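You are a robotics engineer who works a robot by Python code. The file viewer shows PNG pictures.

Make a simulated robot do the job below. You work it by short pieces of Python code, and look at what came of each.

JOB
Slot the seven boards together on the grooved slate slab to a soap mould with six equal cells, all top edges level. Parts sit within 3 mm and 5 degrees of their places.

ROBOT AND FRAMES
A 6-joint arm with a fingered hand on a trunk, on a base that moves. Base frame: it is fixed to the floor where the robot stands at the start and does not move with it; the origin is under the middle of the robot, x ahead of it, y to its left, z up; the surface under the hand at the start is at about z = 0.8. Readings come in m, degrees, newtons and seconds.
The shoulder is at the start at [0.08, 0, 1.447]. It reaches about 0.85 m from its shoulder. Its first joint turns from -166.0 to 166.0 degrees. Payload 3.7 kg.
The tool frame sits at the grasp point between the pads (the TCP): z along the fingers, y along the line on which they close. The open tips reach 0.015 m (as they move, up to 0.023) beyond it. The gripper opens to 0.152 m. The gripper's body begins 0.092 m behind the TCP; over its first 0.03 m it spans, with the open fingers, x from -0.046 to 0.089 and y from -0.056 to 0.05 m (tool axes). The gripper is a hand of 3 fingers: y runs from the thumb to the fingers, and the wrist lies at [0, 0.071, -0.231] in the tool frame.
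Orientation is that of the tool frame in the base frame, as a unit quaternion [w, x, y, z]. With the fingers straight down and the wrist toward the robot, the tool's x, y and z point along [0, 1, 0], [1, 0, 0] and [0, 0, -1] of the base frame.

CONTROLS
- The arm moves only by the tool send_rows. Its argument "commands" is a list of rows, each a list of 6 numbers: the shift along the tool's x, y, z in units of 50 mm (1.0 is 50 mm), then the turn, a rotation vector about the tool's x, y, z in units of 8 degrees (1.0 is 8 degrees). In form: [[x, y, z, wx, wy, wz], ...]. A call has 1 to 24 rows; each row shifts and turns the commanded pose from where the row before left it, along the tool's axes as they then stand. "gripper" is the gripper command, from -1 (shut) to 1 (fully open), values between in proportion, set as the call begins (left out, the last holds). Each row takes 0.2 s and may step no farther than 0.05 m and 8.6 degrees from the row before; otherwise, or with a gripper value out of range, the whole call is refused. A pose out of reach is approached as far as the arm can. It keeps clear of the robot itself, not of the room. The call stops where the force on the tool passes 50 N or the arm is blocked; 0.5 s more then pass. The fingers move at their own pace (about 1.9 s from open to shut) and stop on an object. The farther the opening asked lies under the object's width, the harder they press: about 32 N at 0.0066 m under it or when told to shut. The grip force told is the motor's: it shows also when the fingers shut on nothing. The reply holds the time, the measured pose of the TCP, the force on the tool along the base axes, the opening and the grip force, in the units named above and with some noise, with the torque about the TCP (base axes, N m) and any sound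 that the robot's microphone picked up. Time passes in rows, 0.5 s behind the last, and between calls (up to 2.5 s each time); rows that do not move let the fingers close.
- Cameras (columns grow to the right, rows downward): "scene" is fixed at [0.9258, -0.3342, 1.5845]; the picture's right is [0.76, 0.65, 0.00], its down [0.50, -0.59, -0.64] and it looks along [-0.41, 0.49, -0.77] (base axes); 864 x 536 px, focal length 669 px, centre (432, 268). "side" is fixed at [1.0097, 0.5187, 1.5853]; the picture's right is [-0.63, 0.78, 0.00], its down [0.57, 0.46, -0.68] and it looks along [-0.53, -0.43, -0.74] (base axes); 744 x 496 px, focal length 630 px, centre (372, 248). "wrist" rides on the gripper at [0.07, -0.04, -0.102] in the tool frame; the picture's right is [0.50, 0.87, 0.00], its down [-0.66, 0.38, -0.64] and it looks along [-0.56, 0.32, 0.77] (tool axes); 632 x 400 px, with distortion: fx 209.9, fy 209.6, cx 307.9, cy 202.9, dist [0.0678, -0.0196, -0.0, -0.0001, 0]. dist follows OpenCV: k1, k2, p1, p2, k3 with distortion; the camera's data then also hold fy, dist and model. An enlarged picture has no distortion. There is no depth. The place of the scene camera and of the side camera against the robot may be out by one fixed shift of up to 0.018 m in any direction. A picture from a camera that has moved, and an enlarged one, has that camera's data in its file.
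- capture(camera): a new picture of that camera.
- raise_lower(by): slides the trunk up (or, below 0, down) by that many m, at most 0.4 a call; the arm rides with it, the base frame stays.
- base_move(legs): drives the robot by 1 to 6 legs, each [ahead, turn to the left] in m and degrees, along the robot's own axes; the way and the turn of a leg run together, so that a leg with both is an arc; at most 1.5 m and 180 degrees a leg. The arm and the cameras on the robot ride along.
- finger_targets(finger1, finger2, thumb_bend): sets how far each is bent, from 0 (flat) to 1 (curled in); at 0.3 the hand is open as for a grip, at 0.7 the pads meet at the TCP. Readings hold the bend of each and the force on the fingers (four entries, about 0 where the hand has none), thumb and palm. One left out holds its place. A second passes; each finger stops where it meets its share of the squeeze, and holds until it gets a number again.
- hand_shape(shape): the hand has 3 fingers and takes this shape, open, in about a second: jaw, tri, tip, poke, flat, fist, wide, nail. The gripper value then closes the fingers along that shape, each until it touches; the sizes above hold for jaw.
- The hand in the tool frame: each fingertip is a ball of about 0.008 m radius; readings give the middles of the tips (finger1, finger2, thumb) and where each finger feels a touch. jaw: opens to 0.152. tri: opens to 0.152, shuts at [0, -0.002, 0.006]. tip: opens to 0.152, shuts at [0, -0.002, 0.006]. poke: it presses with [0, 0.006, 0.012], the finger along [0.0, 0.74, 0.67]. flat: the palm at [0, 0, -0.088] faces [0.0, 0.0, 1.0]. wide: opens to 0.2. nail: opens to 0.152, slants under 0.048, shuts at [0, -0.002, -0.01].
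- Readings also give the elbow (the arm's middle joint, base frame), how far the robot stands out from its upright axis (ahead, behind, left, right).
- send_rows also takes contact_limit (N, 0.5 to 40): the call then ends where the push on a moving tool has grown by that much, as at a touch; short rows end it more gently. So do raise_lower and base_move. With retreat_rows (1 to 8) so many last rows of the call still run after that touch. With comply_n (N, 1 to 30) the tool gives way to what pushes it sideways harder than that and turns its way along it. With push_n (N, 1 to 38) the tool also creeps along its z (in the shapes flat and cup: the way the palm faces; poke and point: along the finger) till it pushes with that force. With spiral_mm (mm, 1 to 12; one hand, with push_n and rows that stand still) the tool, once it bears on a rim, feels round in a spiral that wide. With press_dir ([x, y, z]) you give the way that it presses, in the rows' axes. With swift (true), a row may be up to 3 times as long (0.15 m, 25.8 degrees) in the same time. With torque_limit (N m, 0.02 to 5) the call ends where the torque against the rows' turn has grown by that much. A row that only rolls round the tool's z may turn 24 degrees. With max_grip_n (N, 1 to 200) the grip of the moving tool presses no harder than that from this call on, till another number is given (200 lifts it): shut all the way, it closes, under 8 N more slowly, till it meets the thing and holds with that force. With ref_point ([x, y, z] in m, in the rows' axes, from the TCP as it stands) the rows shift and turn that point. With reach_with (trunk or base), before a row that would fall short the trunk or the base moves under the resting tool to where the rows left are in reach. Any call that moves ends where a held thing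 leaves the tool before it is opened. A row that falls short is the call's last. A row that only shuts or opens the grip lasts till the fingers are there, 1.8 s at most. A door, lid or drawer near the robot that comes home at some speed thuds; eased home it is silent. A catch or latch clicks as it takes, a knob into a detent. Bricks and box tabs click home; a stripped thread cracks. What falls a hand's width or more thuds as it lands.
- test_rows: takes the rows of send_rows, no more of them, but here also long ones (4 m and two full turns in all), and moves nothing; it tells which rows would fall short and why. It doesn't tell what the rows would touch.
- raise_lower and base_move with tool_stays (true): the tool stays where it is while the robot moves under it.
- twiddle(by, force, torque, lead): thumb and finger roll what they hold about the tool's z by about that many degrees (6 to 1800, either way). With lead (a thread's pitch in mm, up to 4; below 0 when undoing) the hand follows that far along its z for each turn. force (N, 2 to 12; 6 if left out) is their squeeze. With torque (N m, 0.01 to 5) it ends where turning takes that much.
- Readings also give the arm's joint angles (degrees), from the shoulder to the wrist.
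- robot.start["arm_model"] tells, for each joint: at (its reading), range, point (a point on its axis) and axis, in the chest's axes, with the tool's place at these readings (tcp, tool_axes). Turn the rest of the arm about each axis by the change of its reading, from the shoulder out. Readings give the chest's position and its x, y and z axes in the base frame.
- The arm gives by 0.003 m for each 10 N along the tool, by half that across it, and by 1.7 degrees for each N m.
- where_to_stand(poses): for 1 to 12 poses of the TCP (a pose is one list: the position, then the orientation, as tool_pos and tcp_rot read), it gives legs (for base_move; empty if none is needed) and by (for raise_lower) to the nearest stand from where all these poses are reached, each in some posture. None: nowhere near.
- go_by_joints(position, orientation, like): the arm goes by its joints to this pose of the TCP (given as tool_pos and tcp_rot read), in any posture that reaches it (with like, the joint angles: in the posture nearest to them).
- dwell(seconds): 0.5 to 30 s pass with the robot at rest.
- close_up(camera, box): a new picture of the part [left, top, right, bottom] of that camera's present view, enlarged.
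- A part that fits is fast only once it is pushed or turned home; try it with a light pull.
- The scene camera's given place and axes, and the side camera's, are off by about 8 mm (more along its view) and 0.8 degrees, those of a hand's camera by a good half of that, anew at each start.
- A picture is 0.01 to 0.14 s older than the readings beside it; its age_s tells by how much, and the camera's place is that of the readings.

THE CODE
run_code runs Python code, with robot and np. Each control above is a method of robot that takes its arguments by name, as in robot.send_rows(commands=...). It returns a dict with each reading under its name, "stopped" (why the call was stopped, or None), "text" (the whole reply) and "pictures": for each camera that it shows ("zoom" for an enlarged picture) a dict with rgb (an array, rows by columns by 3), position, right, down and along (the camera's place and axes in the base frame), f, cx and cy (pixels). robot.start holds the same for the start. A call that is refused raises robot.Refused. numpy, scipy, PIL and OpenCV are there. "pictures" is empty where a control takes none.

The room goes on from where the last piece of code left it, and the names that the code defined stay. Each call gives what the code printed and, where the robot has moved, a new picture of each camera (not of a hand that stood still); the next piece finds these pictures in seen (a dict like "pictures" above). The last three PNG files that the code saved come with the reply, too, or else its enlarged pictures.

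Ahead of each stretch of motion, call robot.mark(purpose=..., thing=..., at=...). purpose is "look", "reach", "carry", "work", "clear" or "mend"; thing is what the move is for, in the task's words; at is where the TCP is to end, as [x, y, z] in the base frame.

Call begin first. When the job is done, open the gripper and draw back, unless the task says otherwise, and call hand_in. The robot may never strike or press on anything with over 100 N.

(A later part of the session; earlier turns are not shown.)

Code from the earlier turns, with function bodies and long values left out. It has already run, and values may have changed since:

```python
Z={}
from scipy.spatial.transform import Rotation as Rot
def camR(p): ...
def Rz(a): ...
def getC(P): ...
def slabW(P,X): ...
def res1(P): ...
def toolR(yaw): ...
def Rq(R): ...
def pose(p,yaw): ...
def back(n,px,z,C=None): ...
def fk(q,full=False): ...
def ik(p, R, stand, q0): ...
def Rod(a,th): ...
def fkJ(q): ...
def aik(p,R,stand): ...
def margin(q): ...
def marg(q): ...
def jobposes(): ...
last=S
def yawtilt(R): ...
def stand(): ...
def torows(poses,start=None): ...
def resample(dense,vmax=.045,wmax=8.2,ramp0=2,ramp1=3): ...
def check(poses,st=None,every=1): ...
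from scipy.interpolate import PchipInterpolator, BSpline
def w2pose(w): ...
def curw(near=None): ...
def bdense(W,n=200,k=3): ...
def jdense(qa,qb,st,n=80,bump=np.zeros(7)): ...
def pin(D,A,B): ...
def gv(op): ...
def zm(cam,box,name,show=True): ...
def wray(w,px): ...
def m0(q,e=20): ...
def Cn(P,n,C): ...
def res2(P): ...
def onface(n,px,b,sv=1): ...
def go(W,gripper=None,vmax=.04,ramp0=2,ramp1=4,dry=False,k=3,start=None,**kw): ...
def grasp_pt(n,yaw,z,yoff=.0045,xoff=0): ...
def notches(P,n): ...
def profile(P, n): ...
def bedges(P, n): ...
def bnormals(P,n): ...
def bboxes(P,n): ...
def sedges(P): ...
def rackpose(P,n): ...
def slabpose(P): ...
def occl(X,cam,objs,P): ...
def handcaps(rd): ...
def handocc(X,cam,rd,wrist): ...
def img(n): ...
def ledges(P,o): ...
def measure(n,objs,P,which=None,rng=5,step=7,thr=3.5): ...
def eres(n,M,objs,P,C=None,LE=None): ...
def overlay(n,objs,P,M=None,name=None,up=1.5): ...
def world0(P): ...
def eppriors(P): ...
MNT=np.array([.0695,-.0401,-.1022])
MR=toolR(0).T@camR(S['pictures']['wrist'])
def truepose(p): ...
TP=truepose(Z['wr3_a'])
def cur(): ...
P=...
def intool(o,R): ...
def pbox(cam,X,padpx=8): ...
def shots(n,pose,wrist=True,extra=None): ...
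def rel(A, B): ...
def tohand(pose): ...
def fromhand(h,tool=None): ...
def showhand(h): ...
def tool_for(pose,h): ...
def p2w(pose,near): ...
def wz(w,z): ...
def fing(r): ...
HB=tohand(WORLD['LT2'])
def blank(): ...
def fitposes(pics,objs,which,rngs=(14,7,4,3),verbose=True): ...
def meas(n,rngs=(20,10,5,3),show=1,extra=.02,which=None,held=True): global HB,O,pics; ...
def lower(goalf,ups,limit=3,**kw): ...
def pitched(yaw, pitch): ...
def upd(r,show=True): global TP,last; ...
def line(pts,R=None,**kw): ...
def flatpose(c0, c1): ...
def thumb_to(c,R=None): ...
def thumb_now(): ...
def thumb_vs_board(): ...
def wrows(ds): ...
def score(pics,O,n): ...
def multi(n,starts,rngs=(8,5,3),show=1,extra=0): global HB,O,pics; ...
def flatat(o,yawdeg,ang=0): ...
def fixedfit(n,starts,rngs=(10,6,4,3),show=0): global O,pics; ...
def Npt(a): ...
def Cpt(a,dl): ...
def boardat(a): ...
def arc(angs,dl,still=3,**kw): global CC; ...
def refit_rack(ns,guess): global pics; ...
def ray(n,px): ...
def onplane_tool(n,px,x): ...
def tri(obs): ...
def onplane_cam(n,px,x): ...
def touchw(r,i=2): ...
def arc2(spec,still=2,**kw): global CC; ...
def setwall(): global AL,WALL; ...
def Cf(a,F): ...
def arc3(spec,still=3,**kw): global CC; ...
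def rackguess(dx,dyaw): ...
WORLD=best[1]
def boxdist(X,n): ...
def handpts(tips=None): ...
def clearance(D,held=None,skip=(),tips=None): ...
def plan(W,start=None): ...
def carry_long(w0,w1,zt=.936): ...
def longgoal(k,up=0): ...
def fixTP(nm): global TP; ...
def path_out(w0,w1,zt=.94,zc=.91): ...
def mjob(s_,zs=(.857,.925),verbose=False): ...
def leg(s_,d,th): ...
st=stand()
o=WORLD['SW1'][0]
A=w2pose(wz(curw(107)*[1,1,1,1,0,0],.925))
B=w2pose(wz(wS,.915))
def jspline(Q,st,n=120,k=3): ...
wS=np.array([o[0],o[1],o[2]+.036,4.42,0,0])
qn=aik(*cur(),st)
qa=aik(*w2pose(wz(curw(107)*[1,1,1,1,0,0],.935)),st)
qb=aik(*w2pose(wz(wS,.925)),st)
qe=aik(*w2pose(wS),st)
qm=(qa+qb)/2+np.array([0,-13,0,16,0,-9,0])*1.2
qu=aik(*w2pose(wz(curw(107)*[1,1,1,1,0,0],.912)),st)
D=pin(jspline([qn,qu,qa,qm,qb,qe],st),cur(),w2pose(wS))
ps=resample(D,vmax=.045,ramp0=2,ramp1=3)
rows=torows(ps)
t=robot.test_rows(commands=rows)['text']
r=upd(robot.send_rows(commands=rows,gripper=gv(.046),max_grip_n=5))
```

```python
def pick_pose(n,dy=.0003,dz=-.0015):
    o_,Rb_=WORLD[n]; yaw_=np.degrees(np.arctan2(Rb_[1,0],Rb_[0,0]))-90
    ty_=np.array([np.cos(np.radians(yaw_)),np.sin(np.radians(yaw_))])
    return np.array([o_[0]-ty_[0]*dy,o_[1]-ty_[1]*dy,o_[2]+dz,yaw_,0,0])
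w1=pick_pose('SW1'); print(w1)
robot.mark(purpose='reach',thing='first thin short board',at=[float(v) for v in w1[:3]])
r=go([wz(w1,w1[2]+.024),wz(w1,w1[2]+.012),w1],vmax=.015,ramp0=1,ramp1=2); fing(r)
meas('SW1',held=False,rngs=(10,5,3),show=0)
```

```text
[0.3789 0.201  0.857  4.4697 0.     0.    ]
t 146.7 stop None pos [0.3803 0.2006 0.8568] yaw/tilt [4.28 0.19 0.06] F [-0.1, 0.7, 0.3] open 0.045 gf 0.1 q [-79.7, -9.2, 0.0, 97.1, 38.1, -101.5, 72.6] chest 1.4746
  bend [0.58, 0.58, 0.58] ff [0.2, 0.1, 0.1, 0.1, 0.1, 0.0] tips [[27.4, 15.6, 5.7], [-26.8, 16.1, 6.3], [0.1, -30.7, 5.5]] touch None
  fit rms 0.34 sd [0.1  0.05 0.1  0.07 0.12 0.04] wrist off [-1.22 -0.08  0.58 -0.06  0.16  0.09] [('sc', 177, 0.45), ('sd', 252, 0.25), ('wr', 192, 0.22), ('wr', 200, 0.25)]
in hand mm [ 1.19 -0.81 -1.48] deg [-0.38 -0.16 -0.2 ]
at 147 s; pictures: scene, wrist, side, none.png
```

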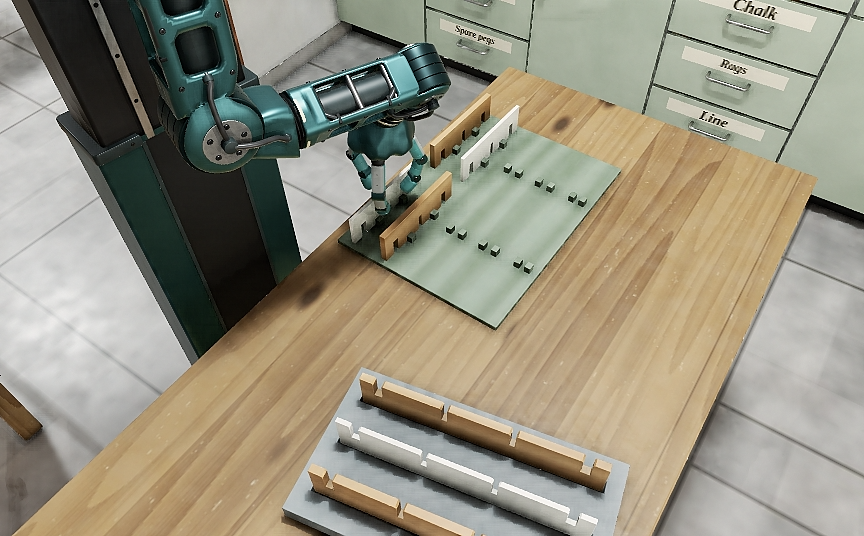

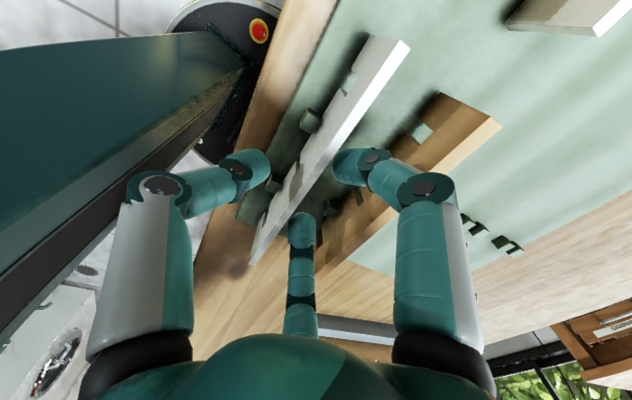

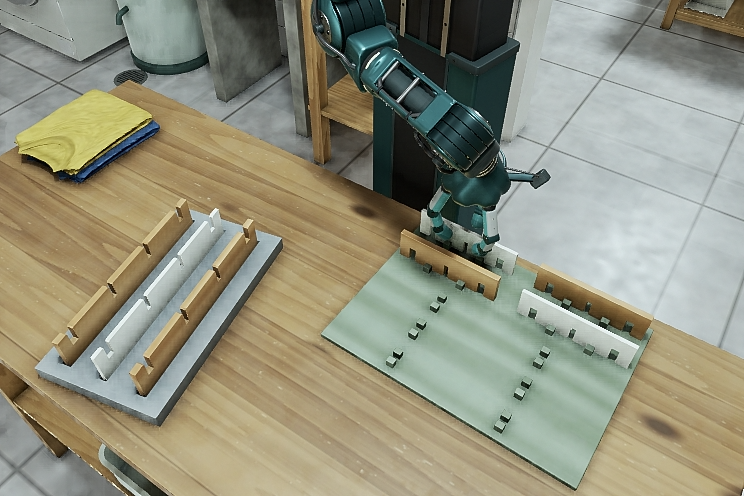

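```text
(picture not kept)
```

```python
r=robot.finger_targets(finger1=.652,finger2=.652,thumb_bend=.708); fing(r)
r=upd(robot.dwell(seconds=1.9)); fing(r)
meas('SW1',held=False,rngs=(10,5,3),show=2)
print(rel(WORLD['SW1'],WORLD['ST1']))
```

```text
bend [0.62, 0.62, 0.64] ff [0.0, 0.0, 0.0, 0.1, 0.0, 0.1] tips [[20.3, 11.7, 7.7], [-20.4, 11.9, 7.2], [-0.4, -25.5, 8.5]] touch None
t 149.8 stop None pos [0.3802 0.2005 0.8568] yaw/tilt [4.28 0.2  0.09] F [-0.08, -0.02, -0.07] open 0.0098 gf 3.5 q [-79.7, -9.2, 0.0, 97.1, 38.1, -101.5, 72.5] chest 1.4746
  bend [0.65, 0.65, 0.7] ff [1.6, 1.9, 0.1, 0.0, 3.6, 0.0] tips [[16.7, 8.9, 5.8], [-15.7, 9.1, 5.6], [-0.7, -9.8, 6.6]] touch [[0.0156, 0.001, 0.0055], [-0.0159, 0.0019, 0.0057], [0.0002, -0.0038, 0.0068]]
  fit rms 0.35 sd [0.09 0.05 0.1  0.06 0.11 0.04] wrist off [-1.1   0.06  0.6  -0.07  0.07  0.02] [('sc', 166, 0.49), ('sd', 237, 0.25), ('wr', 197, 0.12), ('wr', 144, 0.24)]
in hand mm [ 1.51 -0.36 -1.64] deg [ 0.61 -0.29  0.1 ]
(array([ 0.05, 59.65,  0.11]), array([ 0.77,  0.26, -0.25]))
at 150 s; pictures: scene, wrist, side, ov_sd_67_0.png, ov_wr_67_0.png
```

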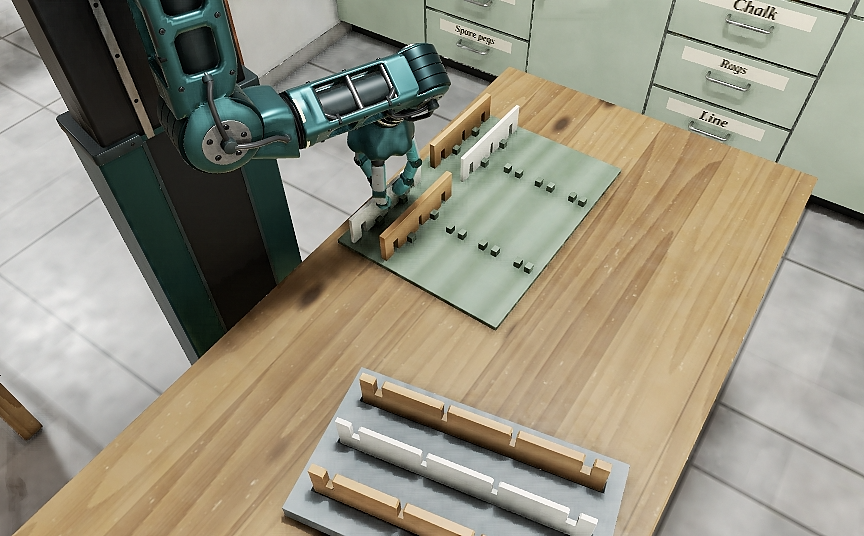

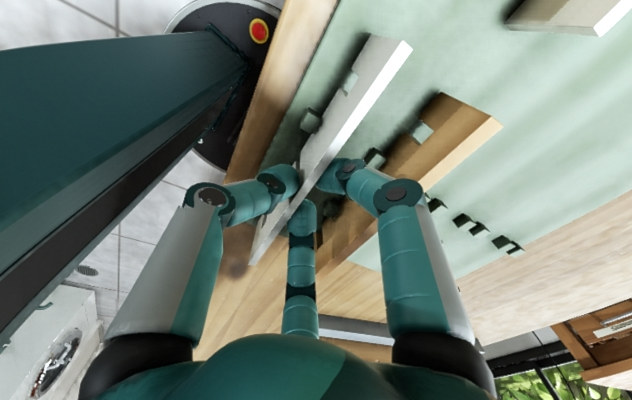

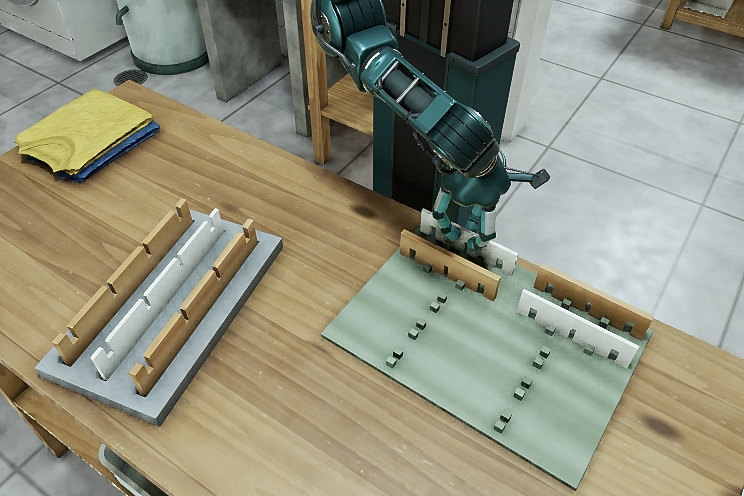

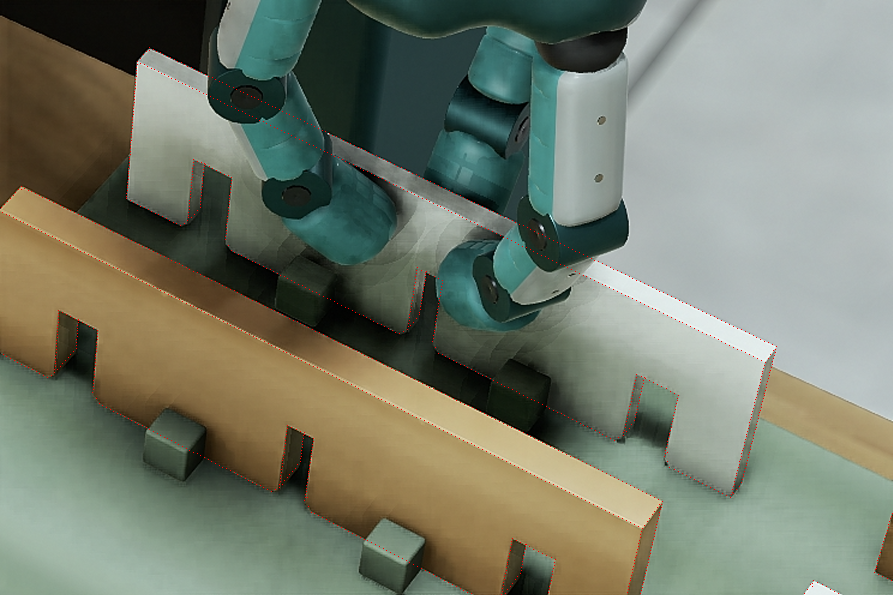

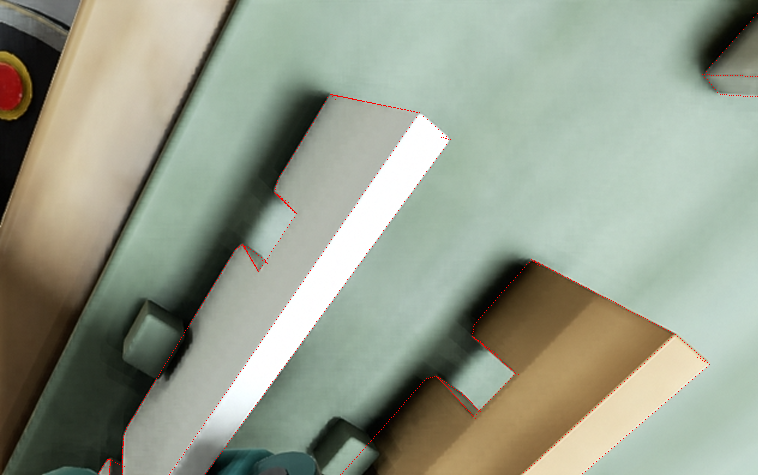

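```python
for n in('LT2','LW','LT1'):
    fixedfit(n,[WORLD[n]],rngs=(6,4,3)); print(n,rel(WORLD[n],WORLD['slab']))
def shortgoal(u,up=0):
    L_=[rel(WORLD[n],WORLD['slab'])[0]/1e3 for n in('LT2','LW','LT1')]; m_=np.mean(L_,0)
    return slabW(P,[u+m_[0],m_[1],m_[2]+up])[0],Rz(P['syaw']-np.pi/2)
U1,U2=P['un1'],P['un2']
def carry_short(w0,w1,zt=.94,zl=.925):
    def mix(f,fy,z_):
        w_=w0*(1-f)+w1*f; w_[2]=z_; w_[3]=w0[3]*(1-fy)+w1[3]*fy; return w_
    return [wz(w0,w0[2]+.03),wz(w0,zl-.005),mix(.05,.05,zl+.005),mix(.35,.38,zt),mix(.7,.75,zt),wz(w1,zt),w1]
w0=curw(4); w1=p2w(tool_for(shortgoal(U1,.056),HB),-163); print(w0,w1)
Wc=carry_short(w0,w1); clearance(plan(Wc),held='SW1'); poses=go(Wc,dry=True,vmax=.03,ramp0=3,ramp1=3); print(len(poses))
```

```text
score 703
LT2 (array([ 0.2 , 62.17, 50.04]), array([-0.28, -0.02,  0.01]))
  score 757
LW (array([ 0.02, -0.16, 50.12]), array([-0.17, -0.01, -0.06]))
  score 596
LT1 (array([  0.32, -61.58,  50.07]), array([-0.14, -0.01, -0.  ]))
[0.3799 0.1997 0.857  4.2848 0.1972 0.0859] [   0.7918   -0.0712    0.928  -162.6609   -0.6136    0.2873]
  clearance mm: {'hand-ST1': (np.float64(25.9), 0), 'board-ST1': (np.float64(22.8), 38), 'board-LT1': (np.float64(6.7), 99), 'board-LT2': (np.float64(6.8), 99), 'board-LW': (np.float64(6.7), 99)} of 100
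0 [0.38  0.2   0.864] [4. 0. 0.] [ -80.   -9.    0.   99.   38. -103.   74.] 12
1 [0.38  0.2   0.879] [4. 0. 0.] [ -80.  -10.    0.  102.   39. -105.   76.] 10
2 [0.381 0.199 0.9  ] [4. 0. 0.] [ -80.  -10.    0.  107.   40. -109.   79.] 6
3 [0.392 0.192 0.924] [-1.  0.  0.] [ -76.  -11.    0.  114.   41. -112.   83.] 3
4 [0.41  0.18  0.929] [-9.  0.  0.] [ -70.  -13.    0.  117.   41. -111.   85.] 4
5 [0.428 0.168 0.931] [-17.   0.   0.] [ -63.  -15.    0.  119.   41. -110.   86.] 5
6 [0.446 0.156 0.933] [-24.   0.   0.] [ -57.  -17.    0.  120.   41. -110.   87.] 5
7 [0.464 0.144 0.935] [-32.   0.   0.] [ -50.  -18.    0.  121.   41. -109.   88.] 6
8 [0.482 0.132 0.936] [-40.  -0.   0.] [ -43.  -18.    0.  122.   41. -109.   89.] 6
9 [0.5   0.121 0.937] [-48.  -0.   0.] [ -36.  -19.    0.  122.   41. -108.   90.] 7
10 [0.518 0.109 0.938] [-56.  -0.   0.] [ -30.  -18.    0.  122.   41. -107.   92.] 8
11 [0.536 0.097 0.939] [-64.  -0.   0.] [ -24.  -18.    0.  122.   41. -106.   93.] 9
12 [0.555 0.085 0.939] [-72.  -0.   0.] [ -19.  -17.    0.  122.   41. -104.   96.] 11
13 [0.573 0.073 0.94 ] [-80.  -0.   0.] [ -15.  -16.    0.  121.   41. -102.   98.] 13
14 [0.592 0.06  0.94 ] [-88.  -0.   0.] [ -11.  -15.    0.  120.   40. -100.  102.] 15
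15 [0.611 0.048 0.94 ] [-96.  -0.   0.] [ -7. -13.   0. 119.  40. -97. 105.] 18
16 [0.631 0.035 0.94 ] [-104.   -0.    0.] [ -5. -11.   0. 117.  39. -94. 109.] 21
17 [0.651 0.022 0.94 ] [-112.   -0.    0.] [ -2.  -9.   0. 115.  37. -91. 114.] 24
18 [0.671 0.008 0.94 ] [-120.   -0.    0.] [ -1.  -7.   0. 113.  36. -88. 118.] 27
19 [ 0.692 -0.006  0.94 ] [-128.   -0.    0.] [  1.  -5.   0. 111.  33. -85. 124.] 30
20 [ 0.714 -0.02   0.94 ] [-135.   -0.    0.] [  2.  -2.   0. 108.  31. -81. 129.] 34
21 [ 0.736 -0.035  0.939] [-143.   -1.    0.] [  3.   1.   0. 105.  28. -77. 135.] 37
22 [ 0.759 -0.05   0.938] [-151.   -1.    0.] [  4.   4.   0. 101.  24. -74. 141.] 31
23 [ 0.776 -0.061  0.936] [-157.   -1.    0.] [  4.   6.   0.  98.  21. -70. 146.] 26
24 [ 0.788 -0.068  0.933] [-161.   -1.    0.] [  4.   8.   0.  95.  19. -68. 149.] 23
25 [ 0.792 -0.071  0.928] [-163.   -1.    0.] [  4.   8.   0.  93.  19. -67. 150.] 22
26
at 150 s; pictures: none.png
```

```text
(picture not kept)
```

```python
def carry(n,u,lift=(3,6,10,12,10),zt=.945,zl=.925,vm0=.027):
    global r,w0,w1,Wc
    h0=HB
    w1=p2w(tool_for(shortgoal(u,.058),HB),-163)
    robot.mark(purpose='carry',thing=NAME[n],at=[float(v) for v in w1[:3]])
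    r=upd(robot.send_rows(commands=wrows([[0,0,d_] for d_ in lift]))); fing(r)
    meas(n,rngs=(10,5,3),show=0)
    assert min(r['finger forces'][:2])>1. and abs(HB[0][2]-h0[0][2])<.0015
    w0=curw(4); w1=p2w(tool_for(shortgoal(u,.058),HB),-163)
    Wc=carry_short(w0,w1,zt=zt,zl=zl)[1:]; clearance(plan(Wc),held=n)
    for vm in np.arange(vm0,.04,.002):
        n_=len(resample(bdense([w0]+Wc),vmax=vm,ramp0=1,ramp1=3))
        if n_<=24: break
    print(vm,n_)
    r=go(Wc,vmax=vm,ramp0=1,ramp1=3); fing(r)
    meas(n,show=2); print('vs goal',rel(WORLD[n],shortgoal(u,0)))
NAME={'SW1':'first thin short board','ST1':'first thick short board','SW2':'second thin short board','ST2':'second thick short board'}
w0=wz(curw(4),.898); w1=p2w(tool_for(shortgoal(U1,.058),HB),-163); Wc=carry_short(w0,w1,zt=.945)[1:]
poses=go(Wc,dry=True,vmax=.03,ramp0=1,ramp1=3,start=w0) if False else resample(bdense([w0]+Wc),vmax=.03,ramp0=1,ramp1=3)
print(len(poses),min(marg(aik(*p_,stand())) for p_ in poses))
assert len(poses)<=24
carry('SW1',U1)
```

```text
23 3.598881595299261
t 151.1 stop None pos [0.3811 0.2036 0.8984] yaw/tilt [4.34 0.16 0.12] F [0.1, 0.1, -0.5] open 0.0099 gf 4.3 q [-79.9, -9.4, 0.0, 106.2, 39.6, -108.4, 78.5] chest 1.4746
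  bend [0.65, 0.65, 0.7] ff [1.7, 2.0, 0.0, 0.1, 3.6, 0.0] tips [[16.7, 8.9, 5.8], [-15.1, 9.1, 6.5], [-0.7, -9.8, 6.6]] touch [[0.0159, 0.0021, 0.0063], [-0.0152, 0.0021, 0.0061], [0.0001, -0.004, 0.0075]]
  fit rms 0.32 sd [0.09 0.05 0.09 0.06 0.1  0.04] wrist off [-1.35 -0.78  0.01 -0.04 -0.03  0.09] [('sc', 181, 0.27), ('sd', 242, 0.23), ('wr', 194, 0.24), ('wr', 144, 0.27)]
in hand mm [ 1.65 -0.68 -1.61] deg [ 0.47 -0.81  0.23]
  clearance mm: {'board-ST1': (np.float64(22.0), 23), 'board-LT1': (np.float64(8.7), 99), 'board-LT2': (np.float64(8.8), 99), 'board-LW': (np.float64(8.7), 99)} of 100
0.027 24
t 156.5 stop None pos [ 0.7908 -0.0728  0.9304] yaw/tilt [-162.2    -0.89    1.07] F [0.5, -0.7, -0.4] open 0.0098 gf 3.5 q [4.4, 8.4, 0.0, 93.5, 18.2, -67.0, 149.4] chest 1.4746
  bend [0.65, 0.65, 0.7] ff [1.8, 1.9, 0.1, 0.1, 3.6, 0.0] tips [[16.7, 8.9, 5.8], [-15.1, 9.1, 6.5], [-0.7, -9.8, 6.6]] touch [[0.0162, 0.0019, 0.0061], [-0.0149, 0.0019, 0.0064], [-0.0002, -0.0042, 0.0068]]
  fit rms 0.56 sd [0.05 0.09 0.14 0.1  0.07 0.04] wrist off [-0.14  1.72  2.26 -0.   -0.04 -0.01] [('sc', 64, 0.17), ('sd', 258, 0.25), ('wr', 185, 0.34), ('wr', 134, 0.19)]
in hand mm [ 1.25 -0.3  -1.36] deg [ 0.2  -0.79  0.36]
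vs goal (array([-0.76, -1.56, 57.64]), array([-0.68, -0.29,  0.2 ]))
at 157 s; pictures: scene, wrist, side, none.png, ov_sd_72_0.png, ov_wr_72_0.png
```

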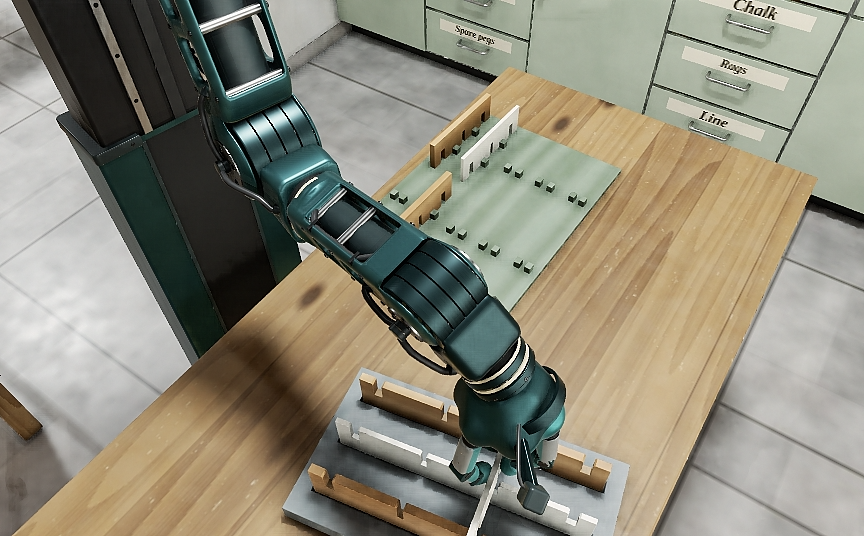

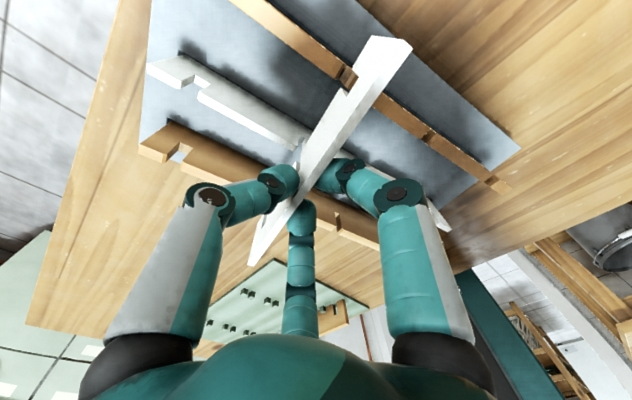

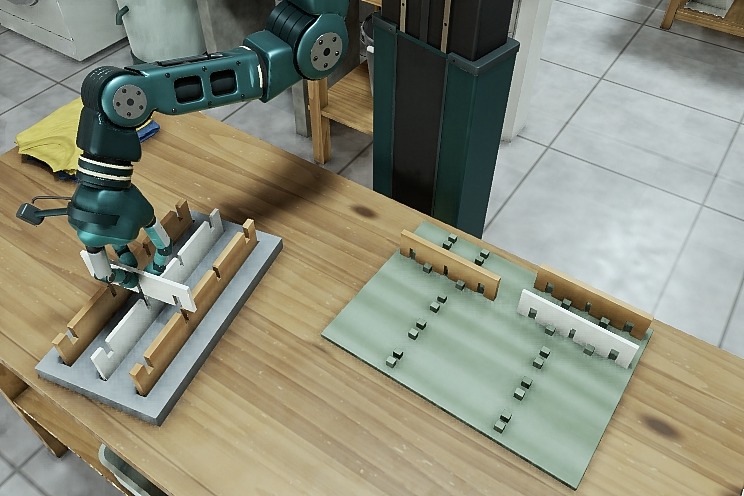

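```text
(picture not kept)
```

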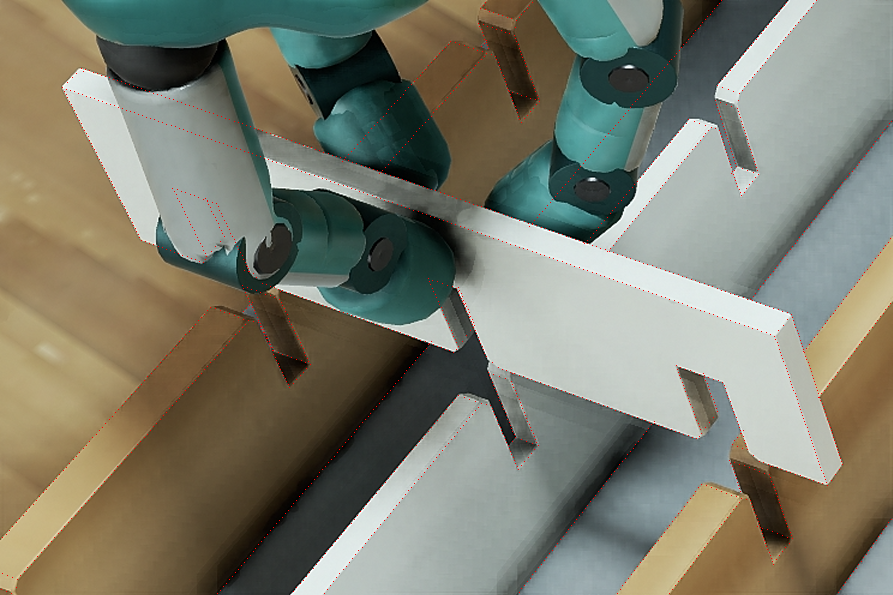

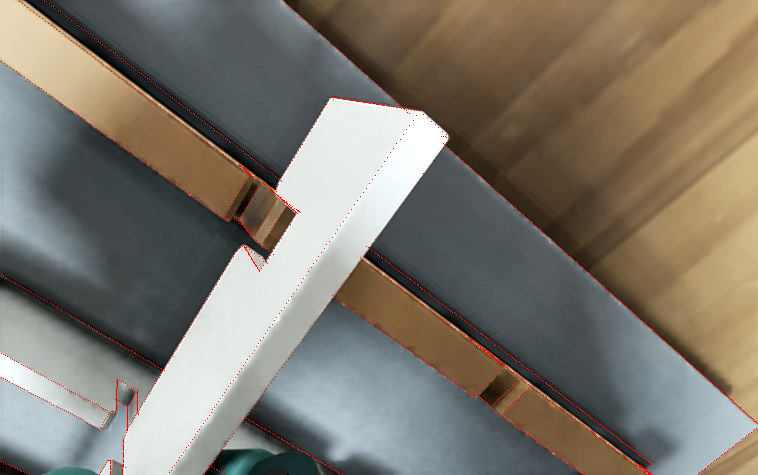

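```python
robot.mark(purpose='carry',thing=NAME['SW1'],at=[float(v) for v in tool_for(shortgoal(U1,.018),HB)[0]])
r=lower(lambda x_:shortgoal(U1,x_),[.055,.050,.044,.038,.033,.030],limit=1.8); fing(r)
meas('SW1',show=2,rngs=(10,5,3)); print('vs goal',rel(WORLD['SW1'],shortgoal(U1,0)))
```

```text
t 158.1 stop None pos [ 0.7952 -0.0724  0.9028] yaw/tilt [-162.67    0.05    0.7 ] F [0.1, -1.1, -0.8] open 0.0098 gf 3.7 q [4.7, 8.2, 0.0, 87.4, 19.9, -60.4, 147.2] chest 1.4746
  bend [0.65, 0.65, 0.7] ff [1.7, 1.9, 0.0, 0.1, 3.5, 0.0] tips [[16.7, 8.9, 5.8], [-15.1, 9.1, 6.5], [-0.7, -9.8, 6.6]] touch [[0.016, 0.0019, 0.0061], [-0.015, 0.0021, 0.0059], [0.0, -0.0038, 0.0068]]
  fit rms 0.58 sd [0.14 0.16 0.26 0.15 0.12 0.06] wrist off [-0.64  3.84 -1.65  0.62 -0.03 -0.08] [('sc', 15, 0.62), ('sd', 159, 0.4), ('wr', 180, 0.26), ('wr', 148, 0.1)]
  (wrist fit not used)
in hand mm [ 1.43 -0.84 -5.11] deg [ 0.15 -0.26  0.23]
vs goal (array([ 1.96,  3.36, 34.19]), array([ 0.2 , -0.43, -0.14]))
at 158 s; pictures: scene, wrist, side, ov_sd_73_0.png, ov_wr_73_0.png
```

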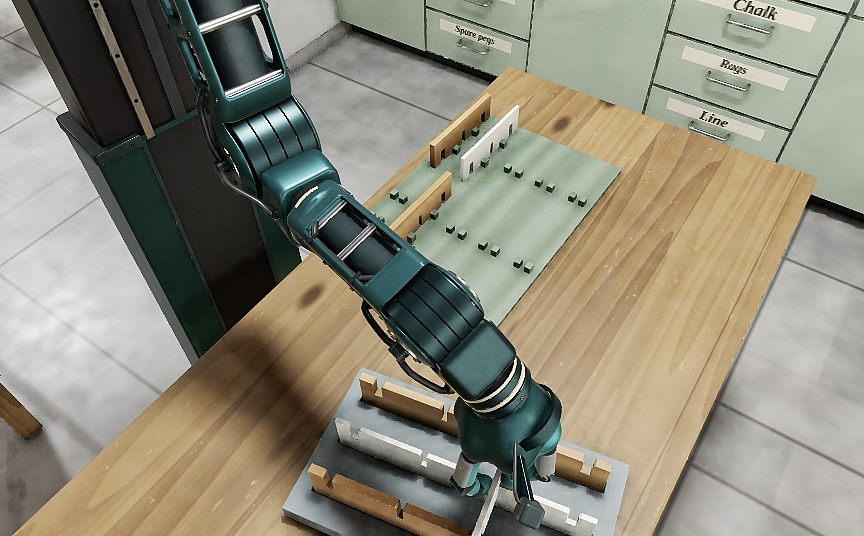

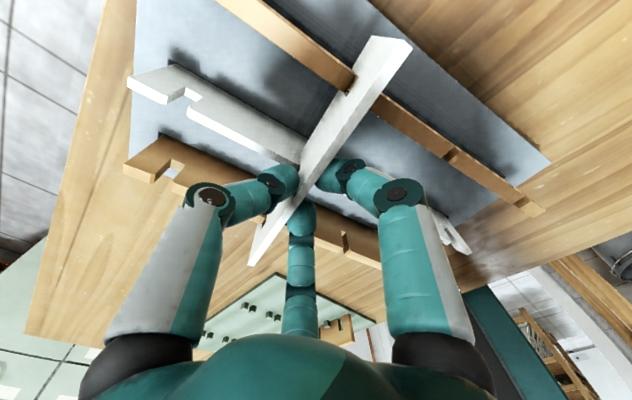

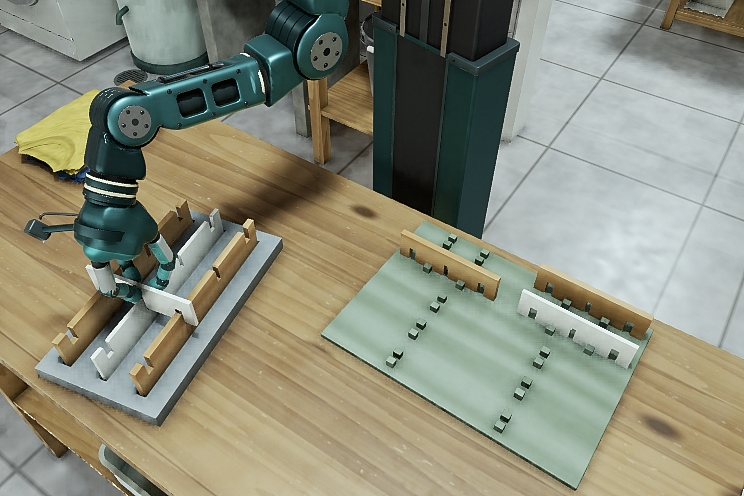

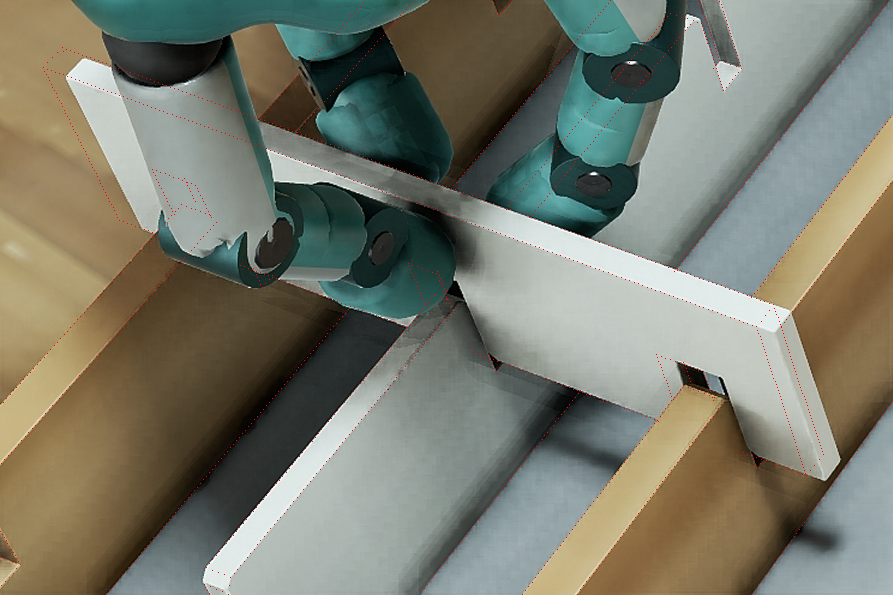

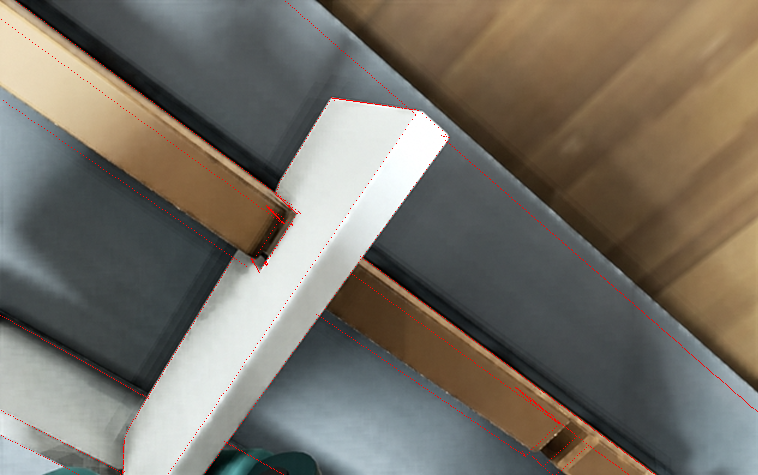

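```python
WORLD['SW1']=shortgoal(U1,.030)
meas('SW1',show=2,rngs=(24,12,6,3),held=False); print('vs goal',rel(WORLD['SW1'],shortgoal(U1,0)))
```

```text
  fit rms 0.49 sd [0.06 0.08 0.15 0.1  0.08 0.03] wrist off [ 0.42  2.14  2.99  0.03 -0.13 -0.02] [('sc', 37, 0.33), ('sd', 218, 0.22), ('wr', 182, 0.23), ('wr', 115, 0.19)]
  (wrist fit not used)
in hand mm [-0.51  1.34 -1.08] deg [ 0.11 -0.77  0.39]
vs goal (array([ 0.07,  1.17, 30.14]), array([ 0.16,  0.08, -0.3 ]))
at 158 s; pictures: ov_sd_74_0.png, ov_wr_74_0.png
```

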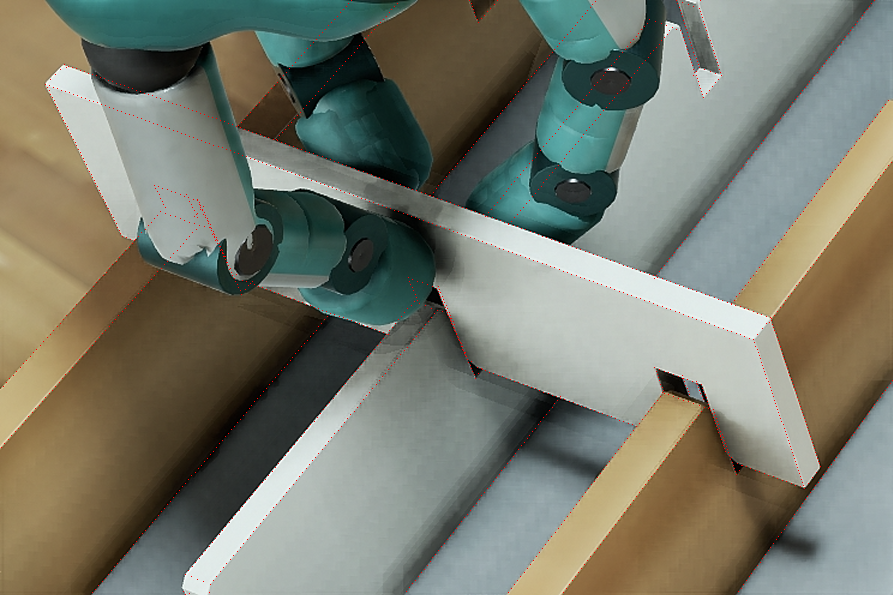

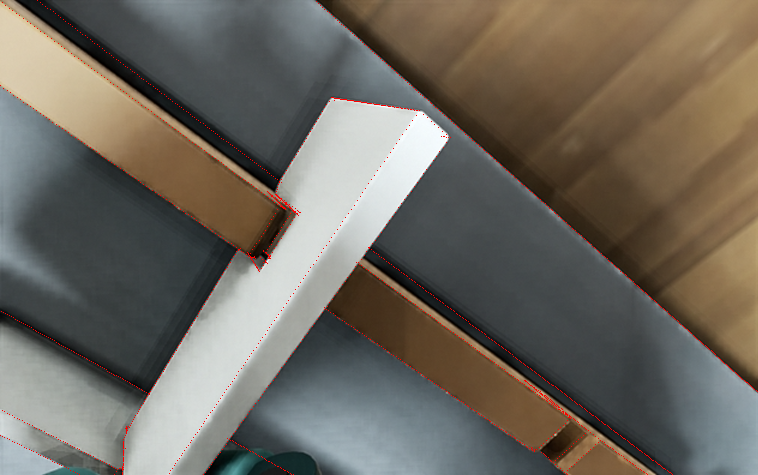

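```python
def fixTP(nm):
    global TP
    p_=Z[nm]; R_=camR(p_); ex_=np.array([P['ex_%d'%i] for i in range(6)])
    if np.linalg.norm(ex_[:3])>.006 or np.linalg.norm(ex_[3:])>np.radians(.35): print('  (wrist fit not used)'); TP=(np.array(last['tool_pos']),TP[1]); return
    Rt=R_@Rot.from_rotvec(ex_[3:]).as_matrix()@MR.T
    pv=np.array(p_['position'])+R_@ex_[:3]-Rt@MNT; TP=(.2*np.array(last['tool_pos'])+.8*pv,TP[1])
def smeas(n,u,up,show=1):
    WORLD[n]=shortgoal(u,up); meas(n,show=show,rngs=(24,12,6,3),held=False); e_=rel(WORLD[n],shortgoal(u,0)); print('vs goal',e_); return e_
def partial(n,u,ups,k=.65):
    # goal poses that take out the share k of the sideways error and of the turn
    G=shortgoal(u,0); e_=G[1].T@(WORLD[n][0]-G[0]); rv=Rot.from_matrix(G[1].T@WORLD[n][1]).as_rotvec()
    return lambda x_:(G[0]+G[1]@np.array([e_[0]*(1-k),e_[1]*(1-k),x_]),G[1]@Rot.from_rotvec(rv*(1-k)).as_matrix())
r=lower(partial('SW1',U1,0),[.028,.0255,.023,.021,.019],limit=1.8); fing(r)
e=smeas('SW1',U1,.019,show=2)
```

```text
t 159.6 stop None pos [ 0.7936 -0.0724  0.8914] yaw/tilt [-162.75    0.12    0.61] F [-0.2, 0.1, 0.2] open 0.0098 gf 3.4 q [4.7, 8.2, 0.0, 85.1, 20.4, -58.2, 146.3] chest 1.4746
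  bend [0.65, 0.65, 0.7] ff [1.8, 2.2, 0.1, 0.0, 3.5, 0.1] tips [[16.7, 8.9, 5.8], [-15.1, 9.1, 6.5], [-0.7, -9.8, 6.6]] touch [[0.0161, 0.0022, 0.0066], [-0.0156, 0.0016, 0.0055], [0.0004, -0.0036, 0.0061]]
  fit rms 0.54 sd [0.06 0.08 0.16 0.11 0.08 0.04] wrist off [-0.36  2.01  2.46  0.08  0.01  0.01] [('sc', 32, 0.28), ('sd', 213, 0.24), ('wr', 177, 0.34), ('wr', 121, 0.26)]
in hand mm [ 1.55 -0.43 -1.79] deg [-1.38 -0.35  0.16]
vs goal (array([-0.65,  0.66, 19.41]), array([-1.26, -0.26, -0.17]))
at 160 s; pictures: scene, wrist, side, ov_sd_75_0.png, ov_wr_75_0.png
```

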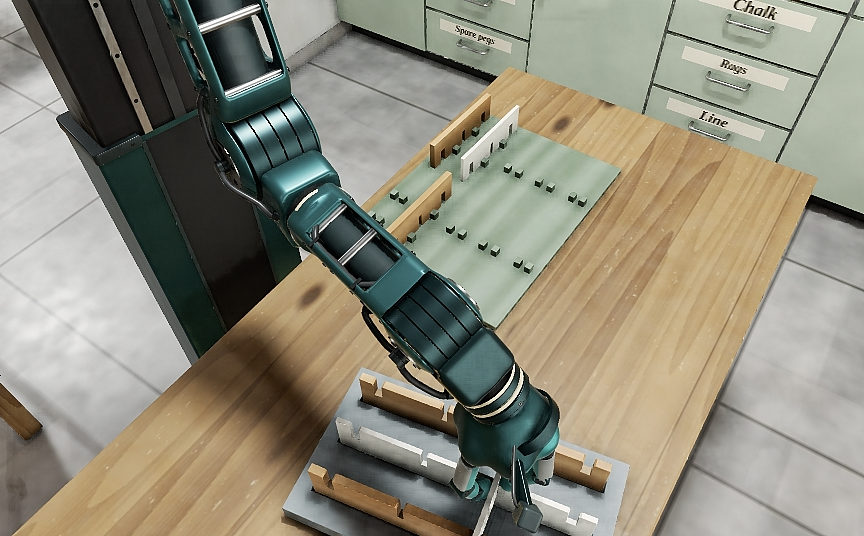

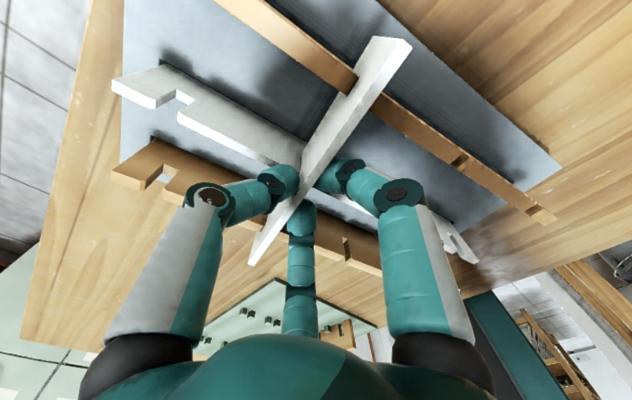

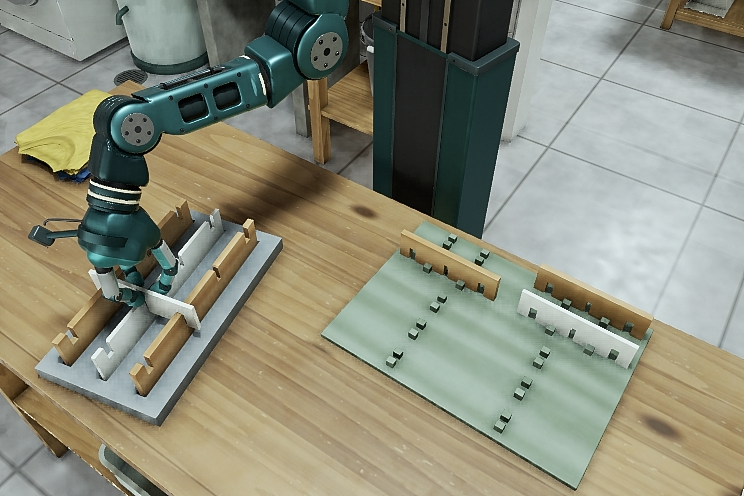

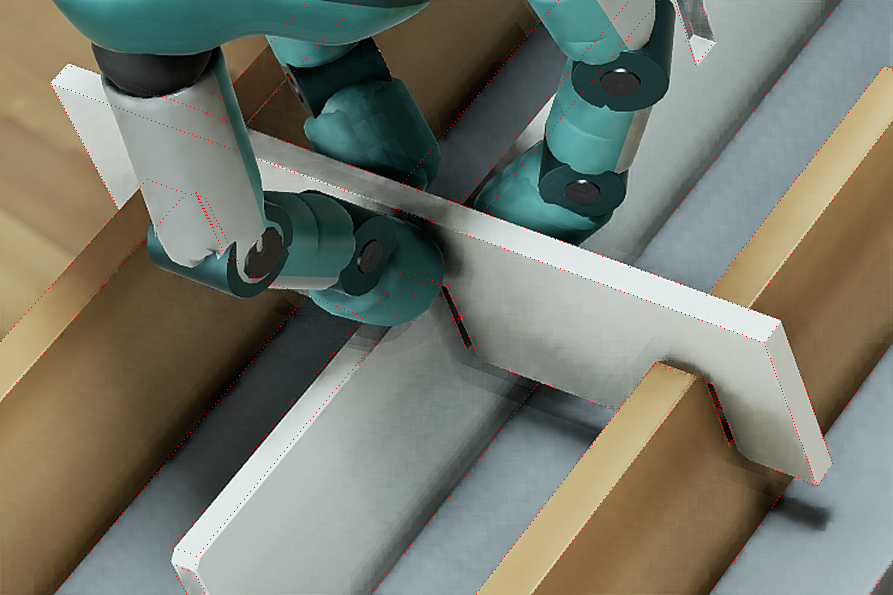

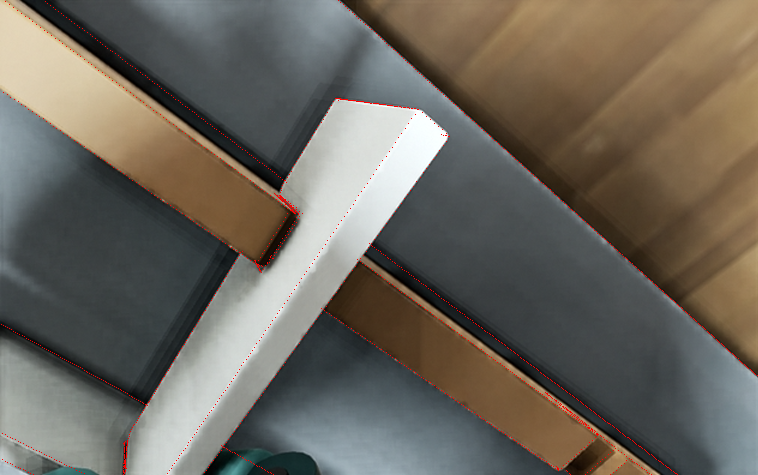

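```python
robot.mark(purpose='clear',thing=NAME['SW1'],at=[float(v) for v in cur()[0]])
r=upd(robot.finger_targets(finger1=.60,finger2=.60,thumb_bend=.62)); fing(r); print([l for l in r['text'].split('\n') if 'sound' in l or 'heard' in l])
r2=robot.capture(camera='side')
e=smeas('SW1',U1,0.0,show=2)
```

```text
t 160.8 stop None pos [ 0.7937 -0.0724  0.8916] yaw/tilt [-162.76    0.14    0.62] F [0.01, -0.12, -0.2] open 0.0202 gf 0.0 q [4.7, 8.2, 0.0, 85.1, 20.3, -58.2, 146.3] chest 1.4746
  bend [0.62, 0.62, 0.67] ff [0.1, 0.1, 0.1, 0.1, 0.0, 0.0] tips [[21.4, 11.6, 5.6], [-20.2, 12.2, 5.3], [0.0, -16.8, 7.5]] touch None
[]
  fit rms 0.42 sd [0.06 0.08 0.17 0.12 0.1  0.04] wrist off [-0.44  2.15  2.33  0.1  -0.   -0.  ] [('sc', 35, 0.34), ('sd', 222, 0.19), ('wr', 165, 0.23), ('wr', 105, 0.15)]
in hand mm [ 2.17  0.22 18.09] deg [-1.52 -0.81  0.07]
vs goal (array([ 0.19,  0.21, -0.17]), array([-1.38,  0.19, -0.08]))
at 161 s; pictures: scene, wrist, side, ov_sd_76_0.png, ov_wr_76_0.png
```

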